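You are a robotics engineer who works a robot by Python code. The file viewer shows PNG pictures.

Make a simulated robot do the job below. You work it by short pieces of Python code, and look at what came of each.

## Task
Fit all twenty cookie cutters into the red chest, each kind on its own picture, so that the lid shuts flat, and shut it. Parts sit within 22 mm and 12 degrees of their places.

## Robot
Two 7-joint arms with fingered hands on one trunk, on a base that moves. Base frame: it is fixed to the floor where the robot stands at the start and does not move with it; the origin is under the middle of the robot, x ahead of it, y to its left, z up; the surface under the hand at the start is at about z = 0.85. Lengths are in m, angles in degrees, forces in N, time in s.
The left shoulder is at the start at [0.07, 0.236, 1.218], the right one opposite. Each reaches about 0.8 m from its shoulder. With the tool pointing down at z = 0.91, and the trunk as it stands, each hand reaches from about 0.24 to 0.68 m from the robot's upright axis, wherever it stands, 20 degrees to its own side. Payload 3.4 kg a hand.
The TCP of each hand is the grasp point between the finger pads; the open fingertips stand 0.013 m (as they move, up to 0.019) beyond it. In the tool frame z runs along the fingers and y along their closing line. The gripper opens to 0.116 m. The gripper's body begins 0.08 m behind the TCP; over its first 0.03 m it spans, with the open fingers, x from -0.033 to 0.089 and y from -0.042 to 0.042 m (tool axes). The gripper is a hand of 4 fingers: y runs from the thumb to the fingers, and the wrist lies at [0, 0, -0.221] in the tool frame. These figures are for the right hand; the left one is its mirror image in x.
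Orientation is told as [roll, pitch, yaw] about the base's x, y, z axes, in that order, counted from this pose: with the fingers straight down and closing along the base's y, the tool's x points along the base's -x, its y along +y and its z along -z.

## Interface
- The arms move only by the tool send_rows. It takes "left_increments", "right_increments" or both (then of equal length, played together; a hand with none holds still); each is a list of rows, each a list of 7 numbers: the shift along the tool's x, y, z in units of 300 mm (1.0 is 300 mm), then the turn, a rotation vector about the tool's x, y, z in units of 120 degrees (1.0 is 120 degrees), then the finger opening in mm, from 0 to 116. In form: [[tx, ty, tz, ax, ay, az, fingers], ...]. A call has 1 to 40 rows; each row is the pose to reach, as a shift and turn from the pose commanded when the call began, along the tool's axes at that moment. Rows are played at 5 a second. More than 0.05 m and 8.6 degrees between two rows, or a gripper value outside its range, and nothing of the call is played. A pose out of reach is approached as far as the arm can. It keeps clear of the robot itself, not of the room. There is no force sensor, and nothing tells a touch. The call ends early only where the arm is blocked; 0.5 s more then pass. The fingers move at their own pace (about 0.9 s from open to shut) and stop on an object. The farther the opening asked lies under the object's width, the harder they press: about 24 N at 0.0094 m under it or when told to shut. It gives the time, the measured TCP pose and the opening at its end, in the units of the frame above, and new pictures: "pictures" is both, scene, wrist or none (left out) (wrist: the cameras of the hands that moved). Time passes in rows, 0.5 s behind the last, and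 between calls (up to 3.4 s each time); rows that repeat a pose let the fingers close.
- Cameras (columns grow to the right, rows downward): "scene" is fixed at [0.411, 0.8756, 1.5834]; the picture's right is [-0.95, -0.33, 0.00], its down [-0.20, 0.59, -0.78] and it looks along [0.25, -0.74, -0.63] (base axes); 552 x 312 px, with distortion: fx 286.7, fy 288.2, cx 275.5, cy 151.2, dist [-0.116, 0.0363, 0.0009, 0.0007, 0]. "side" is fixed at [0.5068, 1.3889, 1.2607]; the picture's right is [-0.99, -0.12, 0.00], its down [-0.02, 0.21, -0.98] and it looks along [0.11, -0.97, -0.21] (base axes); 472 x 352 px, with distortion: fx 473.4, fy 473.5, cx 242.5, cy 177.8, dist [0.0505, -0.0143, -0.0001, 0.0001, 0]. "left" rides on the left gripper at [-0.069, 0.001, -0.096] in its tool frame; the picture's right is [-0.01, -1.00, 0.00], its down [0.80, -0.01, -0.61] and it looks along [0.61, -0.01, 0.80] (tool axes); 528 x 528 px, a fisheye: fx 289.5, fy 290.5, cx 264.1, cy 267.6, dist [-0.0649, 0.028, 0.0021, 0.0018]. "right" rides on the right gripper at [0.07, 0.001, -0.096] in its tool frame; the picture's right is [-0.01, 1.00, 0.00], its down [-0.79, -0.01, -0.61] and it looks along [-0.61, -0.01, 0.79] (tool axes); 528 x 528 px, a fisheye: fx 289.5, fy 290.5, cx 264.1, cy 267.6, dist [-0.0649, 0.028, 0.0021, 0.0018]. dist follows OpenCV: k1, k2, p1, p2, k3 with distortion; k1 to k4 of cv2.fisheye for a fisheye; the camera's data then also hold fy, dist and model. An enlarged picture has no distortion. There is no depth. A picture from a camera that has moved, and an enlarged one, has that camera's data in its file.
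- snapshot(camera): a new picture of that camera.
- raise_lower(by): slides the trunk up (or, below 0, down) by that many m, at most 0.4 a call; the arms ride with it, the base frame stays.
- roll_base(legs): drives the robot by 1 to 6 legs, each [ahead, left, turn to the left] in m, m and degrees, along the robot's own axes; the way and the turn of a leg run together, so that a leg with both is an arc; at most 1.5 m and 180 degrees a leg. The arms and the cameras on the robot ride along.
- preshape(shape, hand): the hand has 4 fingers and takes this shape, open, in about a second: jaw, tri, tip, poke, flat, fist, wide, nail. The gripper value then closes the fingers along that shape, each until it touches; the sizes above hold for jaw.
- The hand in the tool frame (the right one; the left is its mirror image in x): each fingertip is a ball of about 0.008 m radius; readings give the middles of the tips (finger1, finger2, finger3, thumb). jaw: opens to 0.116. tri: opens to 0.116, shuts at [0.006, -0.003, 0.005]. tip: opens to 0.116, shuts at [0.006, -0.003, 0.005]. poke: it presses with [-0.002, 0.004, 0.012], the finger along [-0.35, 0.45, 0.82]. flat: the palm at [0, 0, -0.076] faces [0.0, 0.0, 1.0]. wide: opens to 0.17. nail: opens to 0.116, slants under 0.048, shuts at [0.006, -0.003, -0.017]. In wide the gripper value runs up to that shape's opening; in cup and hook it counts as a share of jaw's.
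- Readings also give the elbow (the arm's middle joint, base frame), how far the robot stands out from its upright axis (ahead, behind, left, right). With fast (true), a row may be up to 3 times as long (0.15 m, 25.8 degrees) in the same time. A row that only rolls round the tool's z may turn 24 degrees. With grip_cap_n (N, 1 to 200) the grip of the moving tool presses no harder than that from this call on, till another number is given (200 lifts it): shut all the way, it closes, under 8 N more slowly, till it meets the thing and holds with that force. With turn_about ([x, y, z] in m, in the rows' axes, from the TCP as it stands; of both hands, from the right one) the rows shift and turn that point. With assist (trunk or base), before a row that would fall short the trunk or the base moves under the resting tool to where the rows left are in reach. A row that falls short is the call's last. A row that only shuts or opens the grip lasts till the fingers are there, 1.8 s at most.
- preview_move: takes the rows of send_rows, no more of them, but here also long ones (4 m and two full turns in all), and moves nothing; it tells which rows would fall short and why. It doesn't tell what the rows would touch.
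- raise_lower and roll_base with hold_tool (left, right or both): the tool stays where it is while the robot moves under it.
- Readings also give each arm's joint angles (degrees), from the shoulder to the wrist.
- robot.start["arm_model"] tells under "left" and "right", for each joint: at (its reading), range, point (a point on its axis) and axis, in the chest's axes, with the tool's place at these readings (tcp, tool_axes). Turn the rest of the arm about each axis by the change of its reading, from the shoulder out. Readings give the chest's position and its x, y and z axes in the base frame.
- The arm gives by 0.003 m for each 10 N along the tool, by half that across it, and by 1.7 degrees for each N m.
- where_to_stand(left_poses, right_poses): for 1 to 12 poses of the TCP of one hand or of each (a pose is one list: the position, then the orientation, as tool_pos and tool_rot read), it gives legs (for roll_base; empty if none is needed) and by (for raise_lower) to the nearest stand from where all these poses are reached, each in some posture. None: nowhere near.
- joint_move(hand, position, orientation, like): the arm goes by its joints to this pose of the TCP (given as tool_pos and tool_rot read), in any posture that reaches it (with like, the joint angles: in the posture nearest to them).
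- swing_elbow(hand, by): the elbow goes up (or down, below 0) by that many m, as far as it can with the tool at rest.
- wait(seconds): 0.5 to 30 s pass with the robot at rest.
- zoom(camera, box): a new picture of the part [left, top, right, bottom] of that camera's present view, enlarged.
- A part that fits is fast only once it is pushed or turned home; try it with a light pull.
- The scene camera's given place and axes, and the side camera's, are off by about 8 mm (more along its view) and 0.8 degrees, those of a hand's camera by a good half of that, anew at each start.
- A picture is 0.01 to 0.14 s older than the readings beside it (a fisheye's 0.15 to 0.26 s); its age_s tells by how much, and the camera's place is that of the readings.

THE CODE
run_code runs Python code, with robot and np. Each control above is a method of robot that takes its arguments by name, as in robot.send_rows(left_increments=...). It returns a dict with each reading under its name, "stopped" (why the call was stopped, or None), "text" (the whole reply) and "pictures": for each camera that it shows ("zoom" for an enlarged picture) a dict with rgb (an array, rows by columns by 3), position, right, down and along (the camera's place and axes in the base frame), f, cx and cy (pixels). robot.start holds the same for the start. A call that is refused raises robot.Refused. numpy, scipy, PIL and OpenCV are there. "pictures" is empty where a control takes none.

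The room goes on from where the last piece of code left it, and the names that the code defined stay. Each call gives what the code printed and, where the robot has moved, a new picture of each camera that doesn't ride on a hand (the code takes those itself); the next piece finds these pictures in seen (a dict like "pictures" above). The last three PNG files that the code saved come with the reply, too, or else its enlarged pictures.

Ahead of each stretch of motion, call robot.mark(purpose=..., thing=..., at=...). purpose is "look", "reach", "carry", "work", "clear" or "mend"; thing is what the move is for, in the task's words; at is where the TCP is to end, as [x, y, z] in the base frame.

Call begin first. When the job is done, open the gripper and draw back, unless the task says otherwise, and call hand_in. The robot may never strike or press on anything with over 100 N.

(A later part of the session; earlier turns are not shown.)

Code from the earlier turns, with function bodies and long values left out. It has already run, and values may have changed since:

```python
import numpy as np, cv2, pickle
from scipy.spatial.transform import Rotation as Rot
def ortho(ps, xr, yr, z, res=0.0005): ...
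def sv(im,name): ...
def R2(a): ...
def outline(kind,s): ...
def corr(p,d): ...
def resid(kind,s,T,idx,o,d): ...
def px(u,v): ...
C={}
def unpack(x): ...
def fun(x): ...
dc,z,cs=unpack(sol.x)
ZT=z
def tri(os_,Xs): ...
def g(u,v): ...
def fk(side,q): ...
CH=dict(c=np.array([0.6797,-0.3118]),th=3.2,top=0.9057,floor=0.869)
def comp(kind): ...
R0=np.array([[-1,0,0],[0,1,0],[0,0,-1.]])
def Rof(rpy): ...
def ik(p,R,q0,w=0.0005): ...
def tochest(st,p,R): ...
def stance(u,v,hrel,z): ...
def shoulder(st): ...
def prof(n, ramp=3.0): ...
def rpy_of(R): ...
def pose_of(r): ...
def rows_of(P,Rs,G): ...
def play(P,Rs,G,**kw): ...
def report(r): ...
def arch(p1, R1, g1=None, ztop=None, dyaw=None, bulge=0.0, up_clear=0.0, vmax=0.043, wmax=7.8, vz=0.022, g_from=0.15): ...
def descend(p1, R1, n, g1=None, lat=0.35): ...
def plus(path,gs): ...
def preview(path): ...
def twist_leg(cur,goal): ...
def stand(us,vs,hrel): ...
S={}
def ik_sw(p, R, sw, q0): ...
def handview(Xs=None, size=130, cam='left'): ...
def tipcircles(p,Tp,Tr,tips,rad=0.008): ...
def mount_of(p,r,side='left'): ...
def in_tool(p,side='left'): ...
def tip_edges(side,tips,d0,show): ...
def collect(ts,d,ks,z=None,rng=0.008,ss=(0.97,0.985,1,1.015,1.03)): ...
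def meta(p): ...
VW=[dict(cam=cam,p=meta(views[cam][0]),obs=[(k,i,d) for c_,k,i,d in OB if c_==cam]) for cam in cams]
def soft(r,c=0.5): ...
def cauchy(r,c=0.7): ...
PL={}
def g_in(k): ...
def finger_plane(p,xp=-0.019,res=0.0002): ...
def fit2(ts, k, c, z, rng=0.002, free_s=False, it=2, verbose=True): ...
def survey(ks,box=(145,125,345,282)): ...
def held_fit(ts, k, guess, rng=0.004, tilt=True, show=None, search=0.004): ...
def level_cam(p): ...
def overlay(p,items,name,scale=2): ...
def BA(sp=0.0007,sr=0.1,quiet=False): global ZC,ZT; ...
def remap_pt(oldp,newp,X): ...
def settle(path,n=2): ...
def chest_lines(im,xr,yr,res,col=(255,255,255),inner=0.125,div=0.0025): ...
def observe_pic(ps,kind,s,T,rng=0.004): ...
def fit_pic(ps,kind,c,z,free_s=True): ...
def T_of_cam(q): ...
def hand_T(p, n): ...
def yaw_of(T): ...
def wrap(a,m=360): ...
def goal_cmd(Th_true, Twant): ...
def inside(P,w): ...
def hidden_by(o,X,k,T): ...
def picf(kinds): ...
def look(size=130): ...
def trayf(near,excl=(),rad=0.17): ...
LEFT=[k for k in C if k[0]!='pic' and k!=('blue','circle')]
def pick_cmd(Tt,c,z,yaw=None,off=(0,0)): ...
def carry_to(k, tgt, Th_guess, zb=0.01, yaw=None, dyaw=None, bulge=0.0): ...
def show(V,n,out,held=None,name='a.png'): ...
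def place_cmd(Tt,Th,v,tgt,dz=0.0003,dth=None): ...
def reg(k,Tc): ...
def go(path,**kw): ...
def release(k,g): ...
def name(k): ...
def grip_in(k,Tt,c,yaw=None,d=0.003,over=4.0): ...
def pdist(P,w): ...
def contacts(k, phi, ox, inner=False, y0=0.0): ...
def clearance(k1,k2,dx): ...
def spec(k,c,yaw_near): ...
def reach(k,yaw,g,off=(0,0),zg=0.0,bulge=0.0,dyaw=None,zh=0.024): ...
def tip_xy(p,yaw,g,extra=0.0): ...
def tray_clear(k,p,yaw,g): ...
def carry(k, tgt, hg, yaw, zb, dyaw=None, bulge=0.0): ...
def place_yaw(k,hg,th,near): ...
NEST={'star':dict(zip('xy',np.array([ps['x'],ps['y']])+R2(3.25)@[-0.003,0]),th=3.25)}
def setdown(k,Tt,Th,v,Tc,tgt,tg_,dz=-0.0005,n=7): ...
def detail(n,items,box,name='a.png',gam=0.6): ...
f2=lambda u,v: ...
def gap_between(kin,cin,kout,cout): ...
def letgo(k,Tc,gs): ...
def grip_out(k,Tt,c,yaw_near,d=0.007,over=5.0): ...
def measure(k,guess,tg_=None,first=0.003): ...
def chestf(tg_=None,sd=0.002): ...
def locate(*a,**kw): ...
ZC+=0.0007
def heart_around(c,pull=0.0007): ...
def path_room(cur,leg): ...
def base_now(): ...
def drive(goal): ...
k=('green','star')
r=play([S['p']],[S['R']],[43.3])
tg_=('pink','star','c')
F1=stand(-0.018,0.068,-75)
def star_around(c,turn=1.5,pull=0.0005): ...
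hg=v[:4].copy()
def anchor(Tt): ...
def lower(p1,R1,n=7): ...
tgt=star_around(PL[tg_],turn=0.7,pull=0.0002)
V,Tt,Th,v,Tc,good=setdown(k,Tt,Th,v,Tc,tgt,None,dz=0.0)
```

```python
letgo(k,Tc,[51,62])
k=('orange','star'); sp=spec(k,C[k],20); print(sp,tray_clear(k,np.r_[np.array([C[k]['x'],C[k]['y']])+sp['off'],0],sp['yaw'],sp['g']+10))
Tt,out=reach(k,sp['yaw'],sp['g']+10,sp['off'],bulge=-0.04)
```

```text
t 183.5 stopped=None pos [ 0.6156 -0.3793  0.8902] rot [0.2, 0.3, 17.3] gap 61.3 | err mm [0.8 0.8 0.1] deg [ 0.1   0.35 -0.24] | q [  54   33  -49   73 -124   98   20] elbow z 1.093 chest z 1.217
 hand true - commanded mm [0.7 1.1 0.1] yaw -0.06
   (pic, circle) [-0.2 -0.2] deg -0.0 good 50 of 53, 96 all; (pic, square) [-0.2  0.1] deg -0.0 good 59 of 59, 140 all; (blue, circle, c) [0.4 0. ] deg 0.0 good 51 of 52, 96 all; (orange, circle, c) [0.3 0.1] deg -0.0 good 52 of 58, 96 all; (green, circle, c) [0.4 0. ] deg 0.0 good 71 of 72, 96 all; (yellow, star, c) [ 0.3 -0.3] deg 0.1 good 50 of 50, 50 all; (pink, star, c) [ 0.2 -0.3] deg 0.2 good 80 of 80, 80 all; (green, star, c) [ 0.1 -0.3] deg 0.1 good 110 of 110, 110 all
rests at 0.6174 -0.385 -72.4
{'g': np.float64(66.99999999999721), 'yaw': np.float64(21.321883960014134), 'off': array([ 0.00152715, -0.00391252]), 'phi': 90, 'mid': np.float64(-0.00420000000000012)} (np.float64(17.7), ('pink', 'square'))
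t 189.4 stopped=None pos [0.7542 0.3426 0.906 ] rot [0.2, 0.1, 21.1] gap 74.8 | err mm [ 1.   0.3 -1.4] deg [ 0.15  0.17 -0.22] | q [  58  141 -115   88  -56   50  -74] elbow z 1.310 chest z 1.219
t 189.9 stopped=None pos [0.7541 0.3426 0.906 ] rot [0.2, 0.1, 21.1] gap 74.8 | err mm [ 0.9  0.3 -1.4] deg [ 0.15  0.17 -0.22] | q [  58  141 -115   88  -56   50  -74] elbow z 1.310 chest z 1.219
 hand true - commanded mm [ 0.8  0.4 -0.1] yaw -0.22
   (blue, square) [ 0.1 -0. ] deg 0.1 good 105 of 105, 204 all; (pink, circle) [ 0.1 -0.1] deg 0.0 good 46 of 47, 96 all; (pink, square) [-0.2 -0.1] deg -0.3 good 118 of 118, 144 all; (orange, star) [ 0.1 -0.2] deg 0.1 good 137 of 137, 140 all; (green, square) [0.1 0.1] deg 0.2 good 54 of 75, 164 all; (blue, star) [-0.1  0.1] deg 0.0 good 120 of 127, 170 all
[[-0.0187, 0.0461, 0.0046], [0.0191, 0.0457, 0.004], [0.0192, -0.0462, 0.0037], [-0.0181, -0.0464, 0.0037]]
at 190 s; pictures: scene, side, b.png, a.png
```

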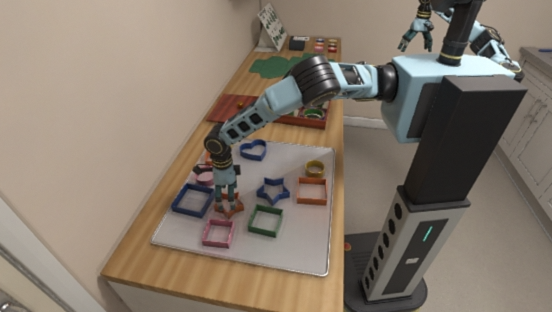

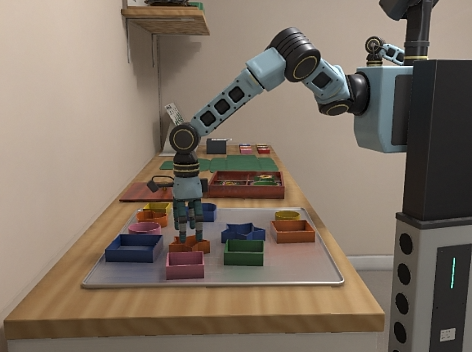

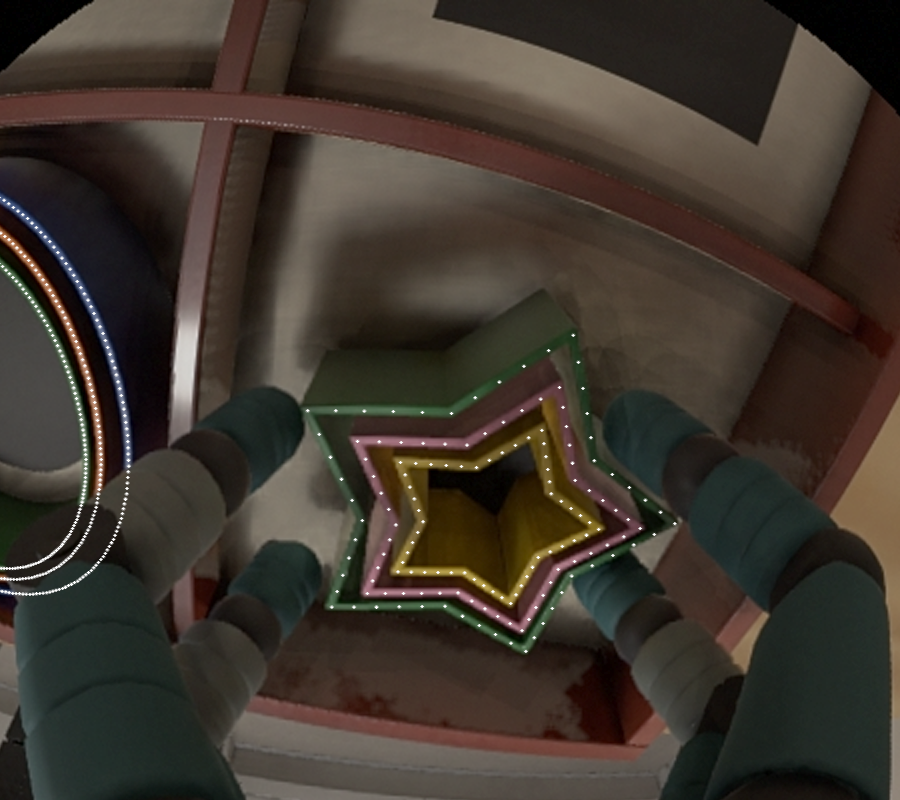

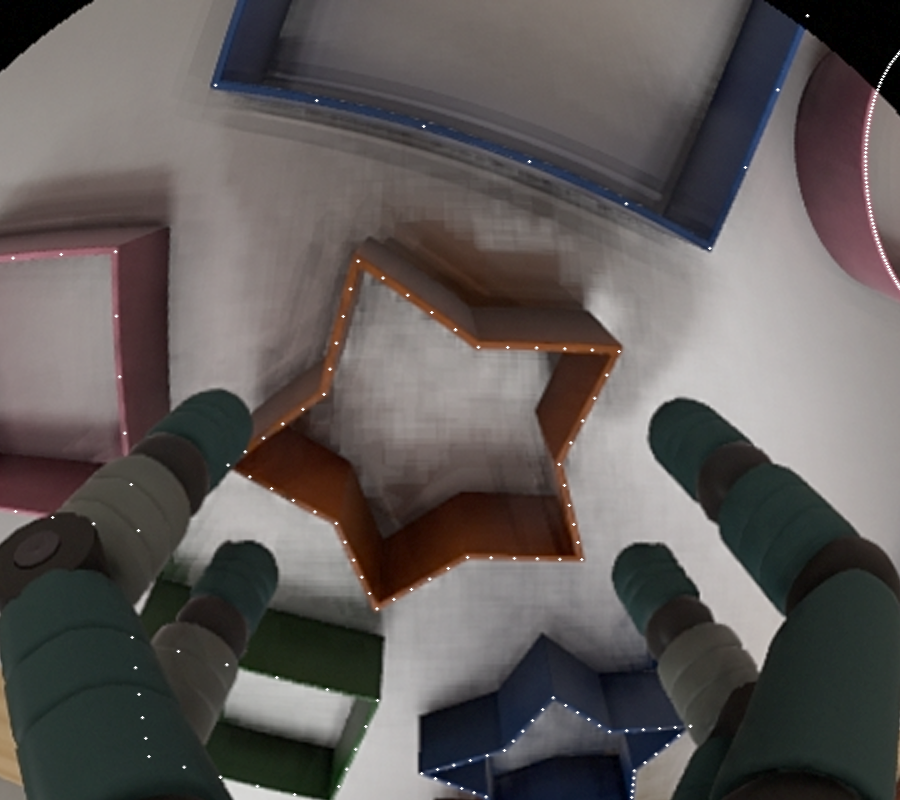

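```python
def wall_room(kind,tgt,hg,yaw,g,d=0.007):
    # least room (mm) between the fingertips and the compartment's walls when the cutter is seated
    o=np.array({'heart':(1,1),'square':(1,-1),'circle':(-1,1),'star':(-1,-1)}[kind]); cc=CH['c']+R2(CH['th'])@(o*0.0637)
    p=np.array([tgt['x'],tgt['y']])-R2(yaw)@hg[:2]; al=np.radians(np.interp(g,[20,50,72,95,116],[33,22,13,3,-8])); res=[]
    for ax_ in (0,1):
        for sg in (1,-1):
            outer=sg==o[ax_]; h=(0.0087+d) if outer else max(0,d-0.0035)
            w=(tip_xy(p,yaw,g,max(0,h*np.tan(al)))-cc)@R2(CH['th']); res.append(round((0.0612-(w[:,ax_]*sg).max()-0.008)*1000,1))
    return res
def grip_out(k,Tt,c,yaw_near,d=0.007,over=5.0):
    sp=spec(k,c,yaw_near); p1,R1=pick_cmd(Tt,c,ZT+0.005-d,sp['yaw'],sp['off'])
    cl=tray_clear(k,p1,sp['yaw'],S['g']); print('room to neighbours',cl); assert cl[0]>1.5
    r=play(*plus(descend(p1,R1,4),[sp['g']-over])); print('expected',round(sp['g'],1),'asked',round(S['g'],1),r['left_fingertips'])
    LEFT.remove(k); assert S['g']+1.2<r['left_finger_gap']*1000<sp['g']+3
    return np.array([0,-sp['mid'],d-0.005,sp['phi']])
tg_=('green','star','c'); tgt=star_around(PL[tg_],turn=0.6,pull=0.0003)
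hg=np.array([0,-sp['mid'],0.002,sp['phi']])
for y in (-90,-18,54,126): 
    yy=place_yaw(k,hg,tgt['th'],y); print(round(yy),wall_room('star',tgt,hg,yy,sp['g']-4),wall_room('star',tgt,hg,yy,sp['g']+4))
kb=('blue','star')
for yn in (16,52):
    sb=spec(kb,C[kb],yn); hb=np.array([0,-sb['mid'],0.002,sb['phi']]); print('blue',sb)
    for y in (-90,-18,54,126):
        yy=place_yaw(kb,hb,0.5,y); print('  ',round(yy),wall_room('star',tgt,hb,yy,sb['g']-4),wall_room('star',tgt,hb,yy,sb['g']+3))
```

```text
-90 [np.float64(18.0), np.float64(1.8), np.float64(31.0), np.float64(33.0)] [np.float64(14.2), np.float64(-1.3), np.float64(30.8), np.float64(32.8)]
-18 [np.float64(24.5), np.float64(16.0), np.float64(11.6), np.float64(2.1)] [np.float64(23.2), np.float64(14.9), np.float64(8.1), np.float64(-0.8)]
54 [np.float64(8.6), np.float64(8.1), np.float64(14.7), np.float64(8.8)] [np.float64(5.6), np.float64(5.7), np.float64(12.3), np.float64(6.9)]
126 [np.float64(7.4), np.float64(7.2), np.float64(12.0), np.float64(16.3)] [np.float64(4.2), np.float64(4.7), np.float64(10.0), np.float64(14.7)]
blue {'g': np.float64(81.29999999999762), 'yaw': np.float64(16.419011596576212), 'off': array([ 0.00069252, -0.00235009]), 'phi': 90, 'mid': np.float64(-0.00245000000000007)}
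   -90 [np.float64(9.6), np.float64(-1.8), np.float64(31.0), np.float64(32.8)] [np.float64(6.3), np.float64(-4.4), np.float64(30.8), np.float64(32.7)]
   -18 [np.float64(21.6), np.float64(14.9), np.float64(3.7), np.float64(-1.4)] [np.float64(20.5), np.float64(14.0), np.float64(0.6), np.float64(-3.8)]
   54 [np.float64(4.6), np.float64(2.4), np.float64(9.5), np.float64(6.6)] [np.float64(2.0), np.float64(0.4), np.float64(7.4), np.float64(5.0)]
   126 [np.float64(3.3), np.float64(1.2), np.float64(9.2), np.float64(12.3)] [np.float64(0.5), np.float64(-1.0), np.float64(7.4), np.float64(10.8)]
blue {'g': np.float64(81.29999999999762), 'yaw': np.float64(52.41901159657618), 'off': array([-0.00194161,  0.00149421]), 'phi': -90, 'mid': np.float64(0.00245000000000007)}
   -126 [np.float64(4.6), np.float64(2.4), np.float64(9.5), np.float64(6.6)] [np.float64(2.0), np.float64(0.4), np.float64(7.4), np.float64(5.0)]
   -54 [np.float64(3.3), np.float64(1.2), np.float64(9.2), np.float64(12.3)] [np.float64(0.5), np.float64(-1.0), np.float64(7.4), np.float64(10.8)]
   18 [np.float64(25.2), np.float64(19.1), np.float64(-0.7), np.float64(3.5)] [np.float64(24.3), np.float64(18.4), np.float64(-3.8), np.float64(1.0)]
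   90 [np.float64(9.6), np.float64(-1.8), np.float64(31.0), np.float64(32.8)] [np.float64(6.3), np.float64(-4.4), np.float64(30.8), np.float64(32.7)]
at 190 s; pictures: none, as the robot has not moved
```

```python
hg=grip_out(k,Tt,out[k],20,over=9.5)
carry(k,tgt,hg,place_yaw(k,hg,tgt['th'],54),0.038,bulge=0.04)
V,Tt,Th,v,Tc,good=measure(k,tuple(hg)); print(tgt,gap_between(tg_,PL[tg_],k,tgt))
```

```text
room to neighbours (np.float64(18.2), ('pink', 'square'))
t 192.4 stopped=None pos [0.7537 0.3414 0.8824] rot [0.2, 0.1, 21.6] gap 60.3 | err mm [ 1.1 -0.3  0.9] deg [ 0.15  0.17 -0.02] | q [  60  138 -118   86  -56   47  -73] elbow z 1.301 chest z 1.219
expected 67.0 asked 57.5 [[-0.0187, 0.0386, 0.0048], [0.0188, 0.0392, 0.0052], [0.0197, -0.0379, 0.0054], [-0.0177, -0.0379, 0.0047]]
t 199.4 stopped=None pos [ 0.6206 -0.3878  0.9253] rot [0.2, 0.2, 54.2] gap 59.9 | err mm [-0.1 -0.  -1. ] deg [-0.05  0.28 -0.04] | q [  61   35  -54   72 -118   98   58] elbow z 1.117 chest z 1.218
t 199.9 stopped=None pos [ 0.6207 -0.3881  0.9256] rot [0.2, 0.2, 54.2] gap 59.9 | err mm [-0.  -0.3 -0.7] deg [-0.05  0.28 -0.04] | q [  61   35  -54   72 -118   98   58] elbow z 1.117 chest z 1.218
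held ('orange', 'star') xyz mm [-0.   5.5  1.5] yaw 90.7 tilt -0.3 0.2 good 0.82
 hand true - commanded mm [ 0.3  0.8 -0.6] yaw 0.03
   (pic, circle) [-0.4 -0.1] deg -0.0 good 66 of 67, 96 all; (pic, square) [-0.3  0.1] deg 0.1 good 132 of 132, 140 all; (blue, circle, c) [ 0.5 -0.1] deg 0.0 good 62 of 62, 96 all; (orange, circle, c) [0.5 0.1] deg 0.0 good 55 of 58, 96 all; (green, circle, c) [ 0.5 -0.2] deg -0.0 good 61 of 61, 96 all; (yellow, star, c) [ 0. -0.] deg -0.0 good 44 of 46, 50 all; (pink, star, c) [0.1 0.1] deg -0.1 good 60 of 61, 80 all; (green, star, c) [0.1 0.1] deg -0.1 good 55 of 60, 110 all
held rim in base [ 0.6165 -0.3838  0.9272] yaw 144.9 above seat mm 36.9
{'x': np.float64(0.6173311364735526), 'y': np.float64(-0.38533992600658856), 'th': np.float64(0.24463237162989626)} 2.358224523393586
at 200 s; pictures: scene, side, a.png
```

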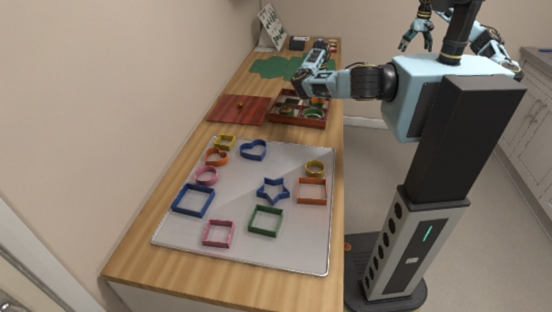

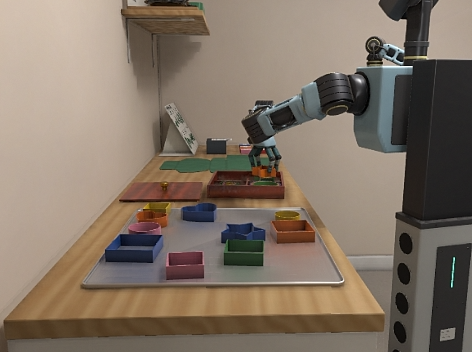

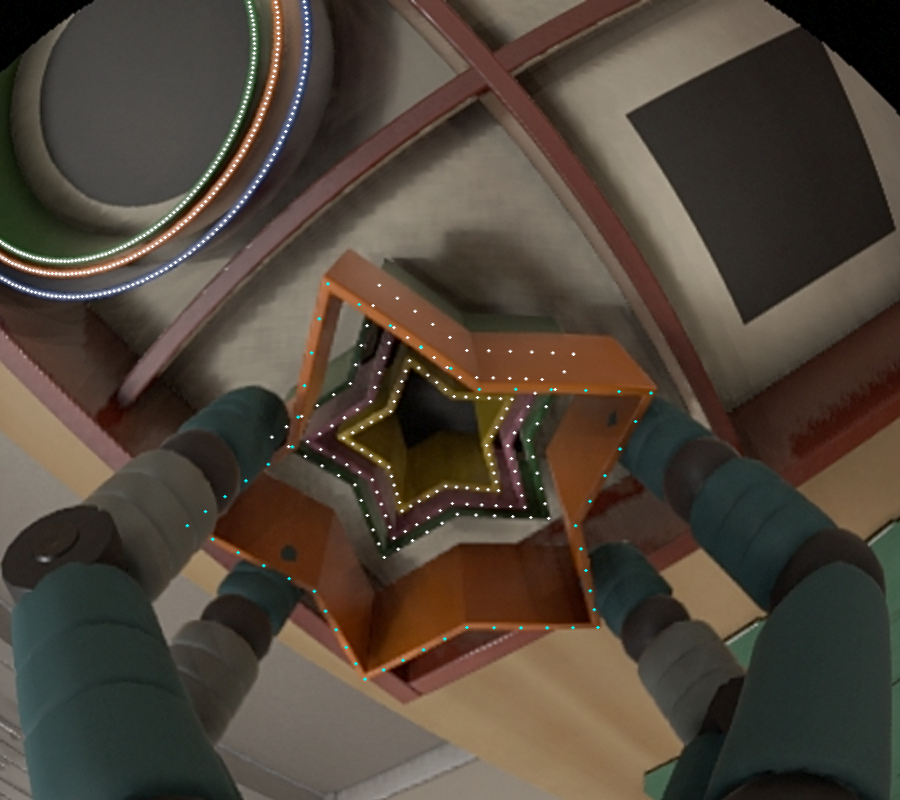

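```python
tgt=star_around(PL[tg_],turn=0.5,pull=0.0001)
V,Tt,Th,v,Tc,good=setdown(k,Tt,Th,v,Tc,tgt,None,dz=0.0)
assert abs(Tc[2,3]-ZC)<0.002
letgo(k,Tc,[64,72])
k=('blue','star'); sp=spec(k,C[k],16); print(sp,tray_clear(k,np.r_[np.array([C[k]['x'],C[k]['y']])+sp['off'],0],sp['yaw'],sp['g']+10))
```

```text
move mm [  0.7  -1.3 -36.9] turn -0.78
t 201.7 stopped=None pos [ 0.6223 -0.3885  0.8893] rot [0.3, 0.3, 53.7] gap 59.9 | err mm [ 0.8  0.6 -0. ] deg [-0.06  0.42  0.24] | q [  58   34  -55   69 -120   94   56] elbow z 1.104 chest z 1.218
t 202.2 stopped=None pos [ 0.6225 -0.3885  0.8889] rot [0.2, 0.3, 53.7] gap 59.9 | err mm [ 1.   0.6 -0.4] deg [-0.12  0.34  0.24] | q [  58   34  -55   69 -120   94   56] elbow z 1.107 chest z 1.218
held ('orange', 'star') xyz mm [-0.1  5.5  1.3] yaw 90.7 tilt -0.4 0.5 good 0.84
 hand true - commanded mm [1.1 1.  0.1] yaw 0.29
   (pic, circle) [-0.3 -0.1] deg 0.0 good 27 of 30, 96 all; (pic, square) [-0.3  0.2] deg -0.0 good 122 of 126, 140 all; (blue, circle, c) [ 0.4 -0.1] deg 0.0 good 46 of 46, 96 all; (orange, circle, c) [0.4 0.1] deg -0.0 good 46 of 46, 96 all; (green, circle, c) [ 0.4 -0.2] deg 0.0 good 48 of 48, 96 all; (yellow, star, c) [ 0.  -0.1] deg -0.0 good 28 of 28, 50 all; (pink, star, c) [0.1 0. ] deg -0.0 good 32 of 32, 80 all; (green, star, c) [0.1 0.1] deg 0.0 good 36 of 36, 110 all
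held rim in base [ 0.6181 -0.385   0.8907] yaw 144.5 above seat mm 0.5
off target mm [0.7 0.1] deg 0.3
t 203.5 stopped=None pos [ 0.6226 -0.3885  0.889 ] rot [0.2, 0.3, 53.7] gap 72.5 | err mm [ 1.1  0.6 -0.3] deg [-0.12  0.34  0.24] | q [  58   34  -55   69 -120   94   56] elbow z 1.107 chest z 1.218
 hand true - commanded mm [1.2 1.  0.2] yaw 0.30
   (pic, circle) [-0.3 -0.1] deg -0.0 good 26 of 29, 96 all; (pic, square) [-0.3  0.2] deg 0.0 good 123 of 127, 140 all; (blue, circle, c) [ 0.4 -0.1] deg 0.0 good 46 of 46, 96 all; (orange, circle, c) [0.5 0.1] deg 0.0 good 46 of 46, 96 all; (green, circle, c) [ 0.4 -0.2] deg -0.0 good 48 of 48, 96 all; (yellow, star, c) [ 0.1 -0.1] deg -0.0 good 50 of 50, 50 all; (pink, star, c) [0.1 0.1] deg -0.1 good 80 of 80, 80 all; (green, star, c) [0.1 0.1] deg -0.0 good 110 of 110, 110 all; (orange, star, c) [ 0.6 -0.6] deg -0.2 good 139 of 139, 140 all
rests at 0.6186 -0.3856 144.3
{'g': np.float64(81.29999999999762), 'yaw': np.float64(16.419011596576212), 'off': array([ 0.00069252, -0.00235009]), 'phi': 90, 'mid': np.float64(-0.00245000000000007)} (np.float64(18.1), ('green', 'square'))
at 204 s; pictures: scene, side, a.png, b.png
```

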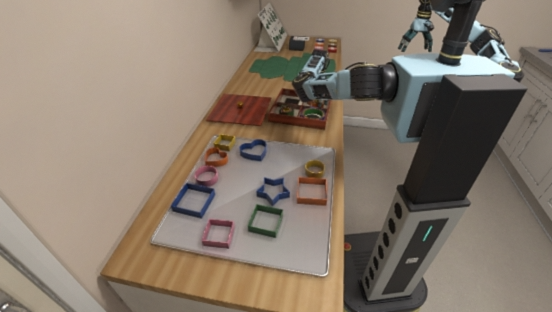

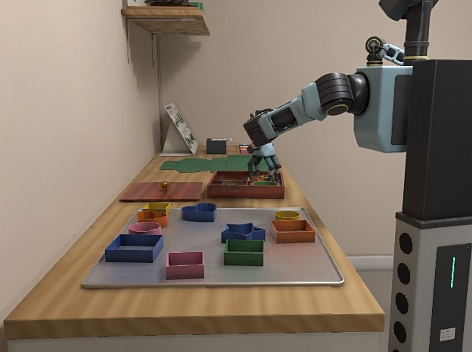

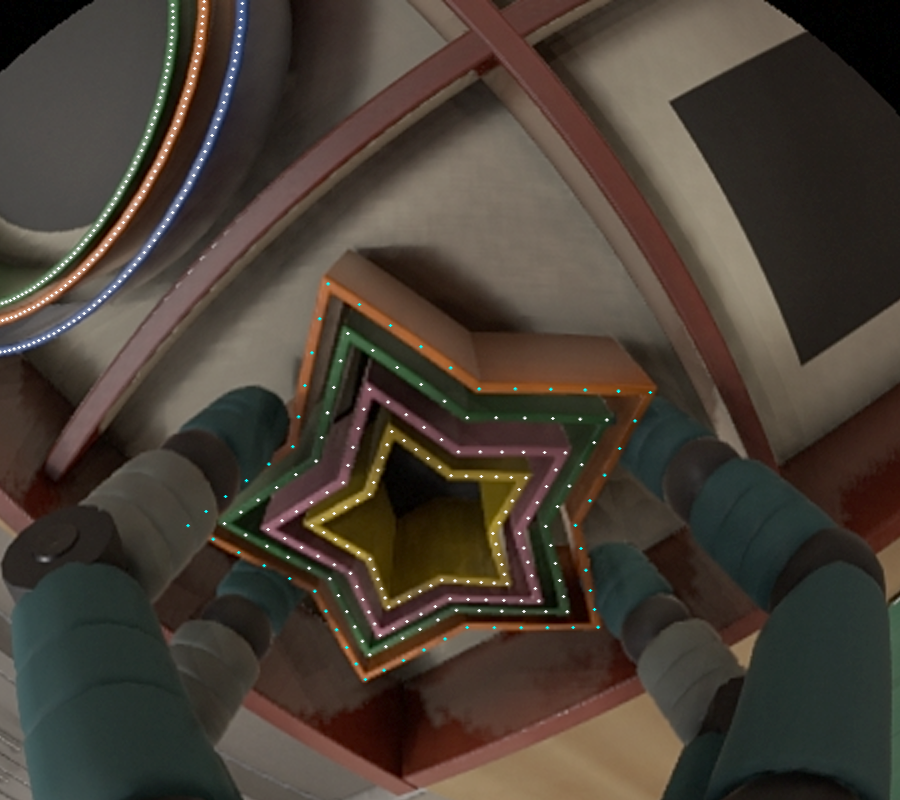

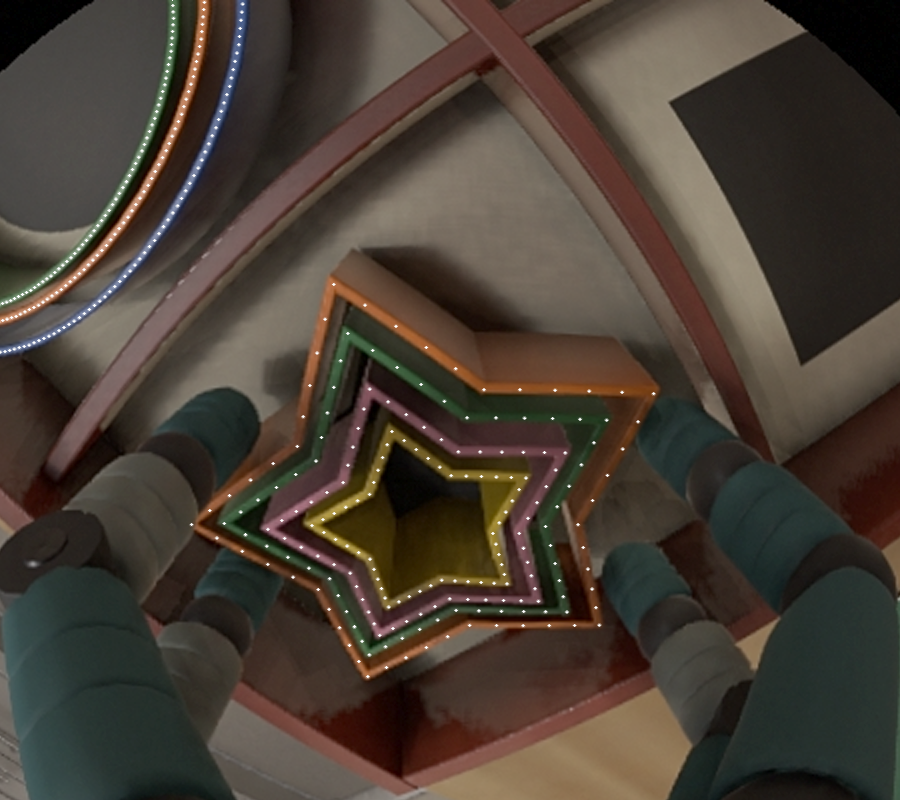

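```python
S['R']=Rof([0.2,0.13,yaw_of(S['R']@R0.T)+0.1]); S['p']=S['p']+[0.0007,0.0008,0]
Tt,out=reach(k,sp['yaw'],sp['g']+10,sp['off'],bulge=-0.07)
```

```text
t 209.7 stopped=None pos [0.6385 0.2393 0.9082] rot [0.2, -0.1, 16.2] gap 91.4 | err mm [2.3 0.2 0.8] deg [ 0.22 -0.04 -0.22] | q [ -61    1   81  128 -118  102  -59] elbow z 1.081 chest z 1.218
t 210.2 stopped=None pos [0.6389 0.2394 0.9079] rot [0.2, -0.1, 16.2] gap 91.4 | err mm [2.7 0.3 0.5] deg [ 0.22 -0.04 -0.22] | q [ -61    1   81  128 -118  102  -59] elbow z 1.081 chest z 1.218
 hand true - commanded mm [ 0.8 -0.8  0.6] yaw -0.25
   (green, square) [-0.1 -0.2] deg -0.0 good 114 of 114, 164 all; (blue, star) [-0.4 -0.2] deg -0.0 good 163 of 163, 170 all; (orange, square) [0.2 0.2] deg -0.3 good 121 of 165, 184 all
[[-0.0198, 0.0526, 0.0044], [0.019, 0.0536, 0.0054], [0.0196, -0.0539, 0.0054], [-0.0169, -0.0539, 0.0043]]
at 210 s; pictures: scene, side, a.png
```

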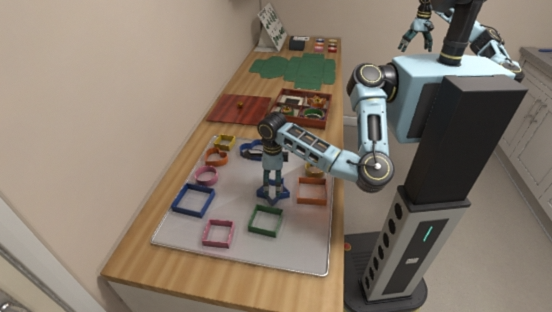

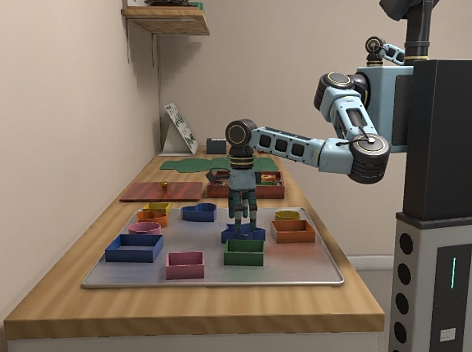

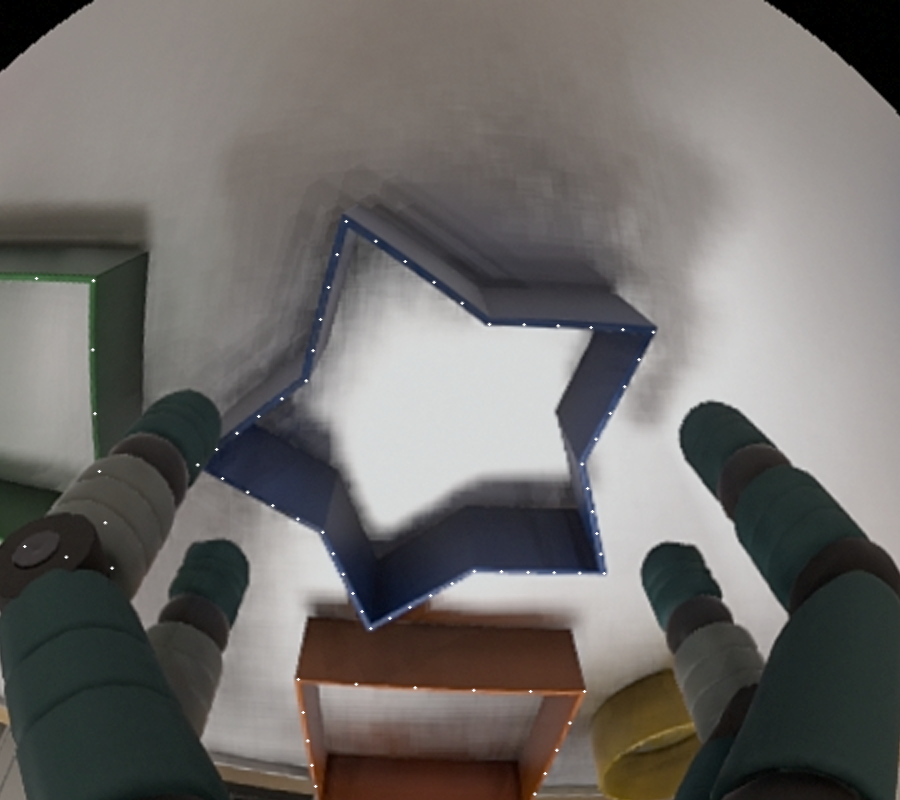

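```python
tg_=('orange','star','c'); tgt=star_around(PL[tg_],turn=0.2,pull=0.0004)
hg=grip_out(k,Tt,out[k],16,d=0.0065,over=9.5)
carry(k,tgt,hg,place_yaw(k,hg,tgt['th'],54),0.042,bulge=0.07)
V,Tt,Th,v,Tc,good=measure(k,tuple(hg)); print(tgt,gap_between(tg_,PL[tg_],k,tgt))
def body_room(k,tgt):
    o=np.array({'heart':(1,1),'square':(1,-1),'circle':(-1,1),'star':(-1,-1)}[k[1]]); cc=CH['c']+R2(CH['th'])@(o*0.0637)
    w=(outline(k[1],C[k]['s'])@R2(tgt['th']).T+[tgt['x'],tgt['y']]-cc)@R2(CH['th']); return np.round([61.2-w[:,0].max()*1e3,61.2+w[:,0].min()*1e3,61.2-w[:,1].max()*1e3,61.2+w[:,1].min()*1e3],1)
print(body_room(k,tgt),wall_room('star',tgt,v,yaw_of(Tt),S['r']['left_finger_gap']*1000),wall_room('star',tgt,v,yaw_of(Tt),83))
n=VW[-1]['n']; Vc=[corr(p,dc['left']+n) for p in V]; ims=[]
xr6=(0.53,0.72); yr6=(-0.48,-0.29)
for z_ in (0.8857,CH['top']-0.001):
    im=ortho(Vc,xr6,yr6,z_,0.00025); im=(255*(im/255.)**0.7).astype(np.uint8); chest_lines(im,xr6,yr6,0.00025,inner=0.1249); ims.append(im)
sv(np.hstack(ims),'b.png')
```

```text
room to neighbours (np.float64(17.4), ('green', 'square'))
t 212.8 stopped=None pos [0.6371 0.2395 0.8817] rot [0.2, -0.1, 16.2] gap 74.2 | err mm [ 2.  -0.2  0.4] deg [ 0.22 -0.04 -0.46] | q [ -59    0   78  126 -122   99  -60] elbow z 1.068 chest z 1.217
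expected 81.3 asked 71.8 [[-0.0193, 0.0438, 0.0041], [0.0185, 0.0437, 0.0048], [0.0193, -0.0433, 0.0054], [-0.0175, -0.044, 0.0057]]
t 218.6 stopped=None pos [ 0.6184 -0.3878  0.9301] rot [-0.1, -0.2, 54.3] gap 73.6 | err mm [-1.9 -0.6 -0.7] deg [ 0.1  -0.2  -0.15] | q [  56   31  -44   73 -126  104   56] elbow z 1.099 chest z 1.216
t 219.1 stopped=None pos [ 0.6187 -0.3881  0.9303] rot [-0.1, -0.2, 54.3] gap 73.6 | err mm [-1.6 -0.9 -0.5] deg [ 0.1  -0.2  -0.15] | q [  56   31  -44   72 -126  104   56] elbow z 1.099 chest z 1.216
held ('blue', 'star') xyz mm [-0.3  5.1  1.2] yaw 89.4 tilt -0.2 0.3 good 0.75
 hand true - commanded mm [-0.9 -0.3 -0.6] yaw -0.20
   (pic, circle) [-0.4 -0.1] deg -0.0 good 67 of 68, 96 all; (pic, square) [-0.3  0.1] deg 0.1 good 136 of 136, 140 all; (blue, circle, c) [ 0.5 -0.1] deg 0.0 good 54 of 54, 96 all; (orange, circle, c) [0.6 0.1] deg -0.0 good 54 of 59, 96 all; (green, circle, c) [ 0.5 -0.2] deg -0.0 good 62 of 62, 96 all; (yellow, star, c) [-0.  0.] deg -0.0 good 50 of 50, 50 all; (pink, star, c) [0. 0.] deg 0.0 good 74 of 74, 80 all; (green, star, c) [0.  0.1] deg -0.1 good 82 of 82, 110 all; (orange, star, c) [0.1 0. ] deg -0.1 good 88 of 88, 140 all
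held rim in base [ 0.6151 -0.3847  0.9314] yaw 143.7 above seat mm 41.1
{'x': np.float64(0.6182792610560572), 'y': np.float64(-0.38573479677463196), 'th': np.float64(0.4533411209760459)} 2.5154809970586385
[2.6 9.9 4.8 3.8] [np.float64(2.9), np.float64(6.7), np.float64(12.4), np.float64(5.5)] [np.float64(-0.6), np.float64(4.0), np.float64(9.6), np.float64(3.3)]
at 219 s; pictures: scene, side, a.png, b.png
```

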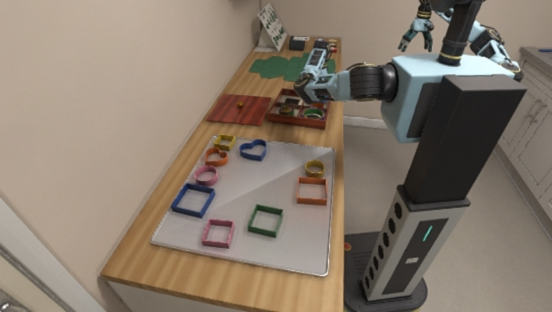

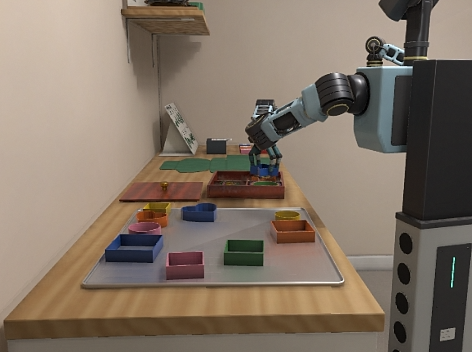

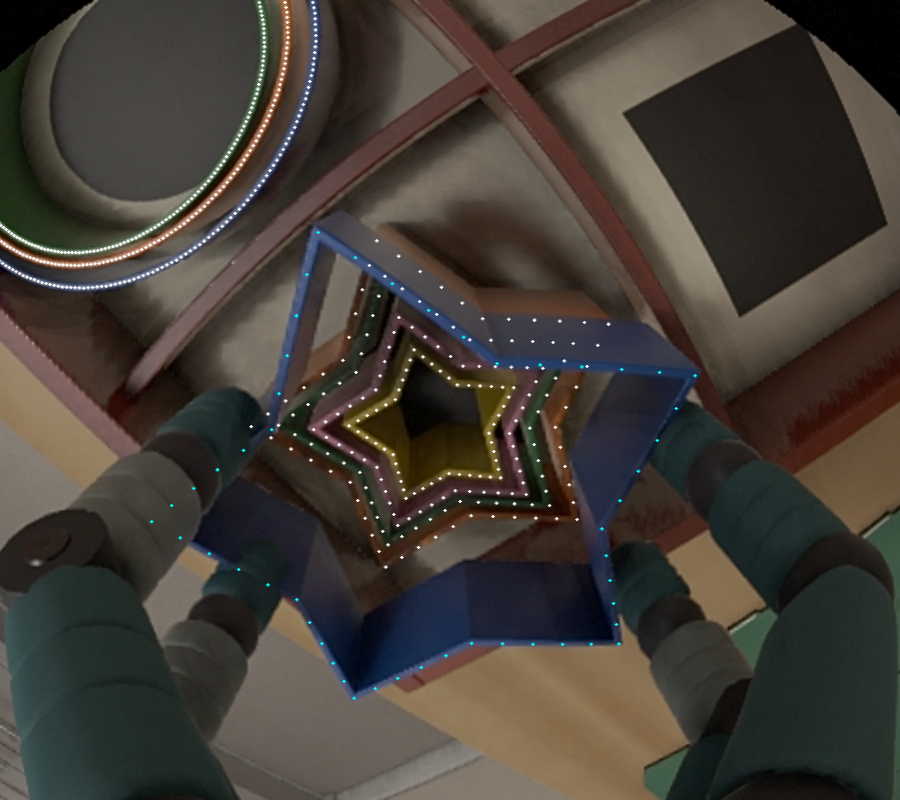

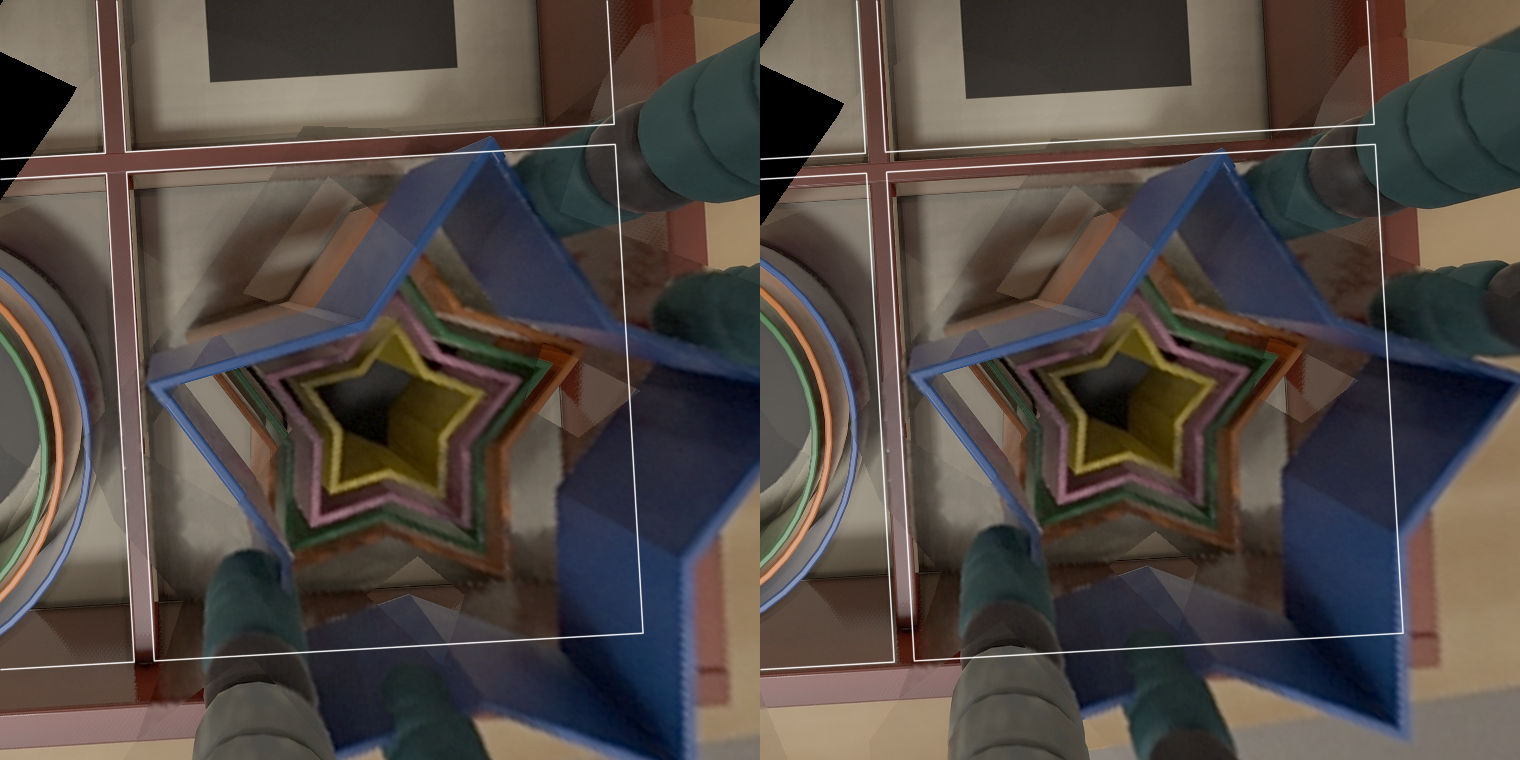

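```python
V,Tt,Th,v,Tc,good=setdown(k,Tt,Th,v,Tc,tgt,None,dz=0.032,n=3)
```

```text
move mm [ 3.2 -0.9 -9.1] turn 0.8
t 220.7 stopped=None pos [ 0.6236 -0.3877  0.9213] rot [0.0, -0.1, 54.8] gap 73.6 | err mm [ 0.1  0.4 -0.3] deg [ 0.08 -0.06 -0.45] | q [  56   31  -44   71 -127  102   56] elbow z 1.100 chest z 1.216
t 221.2 stopped=None pos [ 0.623  -0.3884  0.9224] rot [0.0, -0.1, 54.8] gap 73.6 | err mm [-0.5 -0.3  0.8] deg [ 0.08 -0.06 -0.45] | q [  56   31  -44   71 -127  102   56] elbow z 1.100 chest z 1.216
held ('blue', 'star') xyz mm [-0.3  5.1  1.2] yaw 89.5 tilt -0.2 0.2 good 0.76
 hand true - commanded mm [-0.1 -0.   0. ] yaw -0.37
   (pic, circle) [-0.4 -0.1] deg 0.0 good 64 of 67, 96 all; (pic, square) [-0.3  0.1] deg 0.1 good 136 of 137, 140 all; (blue, circle, c) [ 0.5 -0.1] deg -0.0 good 62 of 62, 96 all; (orange, circle, c) [0.5 0.1] deg -0.0 good 65 of 65, 96 all; (green, circle, c) [ 0.5 -0.2] deg -0.0 good 58 of 59, 96 all; (yellow, star, c) [-0.  0.] deg -0.0 good 49 of 49, 50 all; (pink, star, c) [ 0. -0.] deg 0.0 good 80 of 80, 80 all; (green, star, c) [0. 0.] deg -0.0 good 96 of 96, 110 all; (orange, star, c) [0.1 0. ] deg -0.1 good 66 of 85, 140 all
held rim in base [ 0.6191 -0.3854  0.9228] yaw 144.4 above seat mm 32.6
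off target mm [0.8 0.3] deg -0.1
at 221 s; pictures: scene, side, a.png
```

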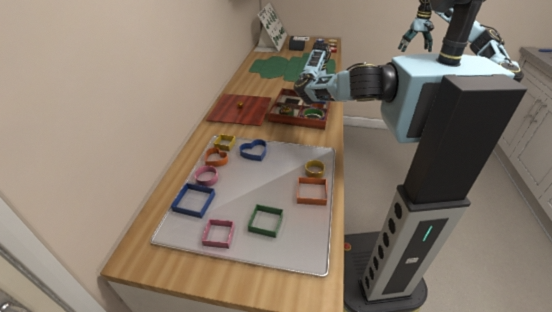

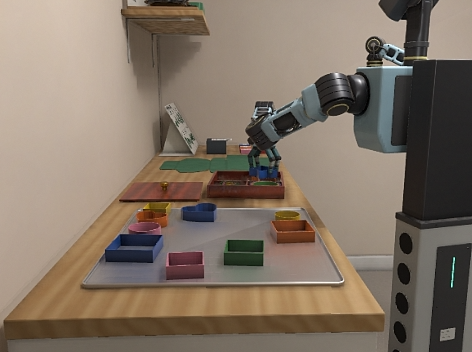

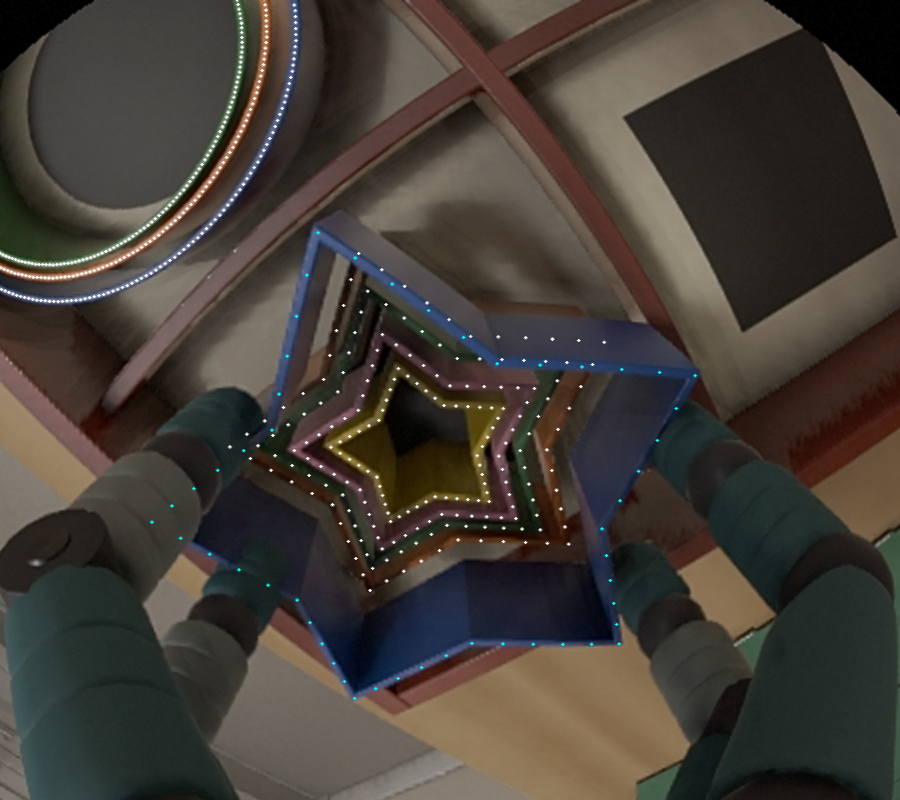

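```python
V,Tt,Th,v,Tc,good=setdown(k,Tt,Th,v,Tc,tgt,None,dz=0.0,n=6)
assert abs(Tc[2,3]-ZC)<0.002
letgo(k,Tc,[77,81])
```

```text
move mm [ -0.8  -0.2 -32.6] turn 0.1
t 222.8 stopped=None pos [ 0.6216 -0.3874  0.8882] rot [0.1, -0.2, 55.3] gap 73.6 | err mm [-1.1  0.9 -0.8] deg [ 0.22 -0.03 -0.05] | q [  54   30  -46   69 -128   98   55] elbow z 1.088 chest z 1.216
t 223.3 stopped=None pos [ 0.6218 -0.3873  0.8883] rot [0.1, -0.1, 55.3] gap 73.5 | err mm [-0.9  1.  -0.7] deg [ 0.14  0.03 -0.05] | q [  54   30  -46   69 -128   98   55] elbow z 1.088 chest z 1.216
held ('blue', 'star') xyz mm [-0.3  5.   1.3] yaw 89.5 tilt -0.1 0.3 good 0.80
 hand true - commanded mm [-0.5  0.2  0.3] yaw 0.04
   (pic, circle) [-0.3 -0.1] deg -0.0 good 27 of 31, 96 all; (pic, square) [-0.3  0.2] deg -0.0 good 121 of 128, 140 all; (blue, circle, c) [ 0.4 -0.1] deg 0.0 good 45 of 45, 96 all; (orange, circle, c) [0.5 0.1] deg -0.0 good 45 of 45, 96 all; (green, circle, c) [ 0.4 -0.2] deg 0.0 good 47 of 47, 96 all; (yellow, star, c) [-0.  0.] deg 0.0 good 36 of 36, 50 all; (pink, star, c) [-0. -0.] deg 0.0 good 45 of 45, 80 all; (green, star, c) [-0. -0.] deg -0.0 good 45 of 45, 110 all; (orange, star, c) [0.1 0.1] deg 0.0 good 47 of 47, 140 all
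held rim in base [ 0.6179 -0.3855  0.8906] yaw 144.9 above seat mm 0.3
off target mm [-0.4  0.3] deg 0.4
t 224.2 stopped=None pos [ 0.6218 -0.3874  0.8884] rot [0.1, -0.1, 55.3] gap 80.5 | err mm [-0.9  0.9 -0.6] deg [ 0.14  0.03 -0.05] | q [  54   30  -46   69 -128   98   55] elbow z 1.088 chest z 1.216
 hand true - commanded mm [-0.5  0.1  0.3] yaw 0.04
   (pic, circle) [-0.3 -0.1] deg 0.0 good 29 of 31, 96 all; (pic, square) [-0.3  0.2] deg -0.0 good 122 of 129, 140 all; (blue, circle, c) [ 0.4 -0.1] deg 0.0 good 45 of 45, 96 all; (orange, circle, c) [0.5 0.1] deg -0.0 good 45 of 45, 96 all; (green, circle, c) [ 0.4 -0.2] deg 0.0 good 47 of 47, 96 all; (yellow, star, c) [0.  0.1] deg -0.0 good 50 of 50, 50 all; (pink, star, c) [-0.   0.1] deg 0.0 good 80 of 80, 80 all; (green, star, c) [-0.   0.1] deg 0.0 good 110 of 110, 110 all; (orange, star, c) [0.  0.1] deg 0.0 good 137 of 139, 140 all; (blue, star, c) [ 0.4 -0.5] deg -0.1 good 150 of 152, 170 all
rests at 0.6183 -0.386 144.7
at 224 s; pictures: scene, side, a.png, b.png
```

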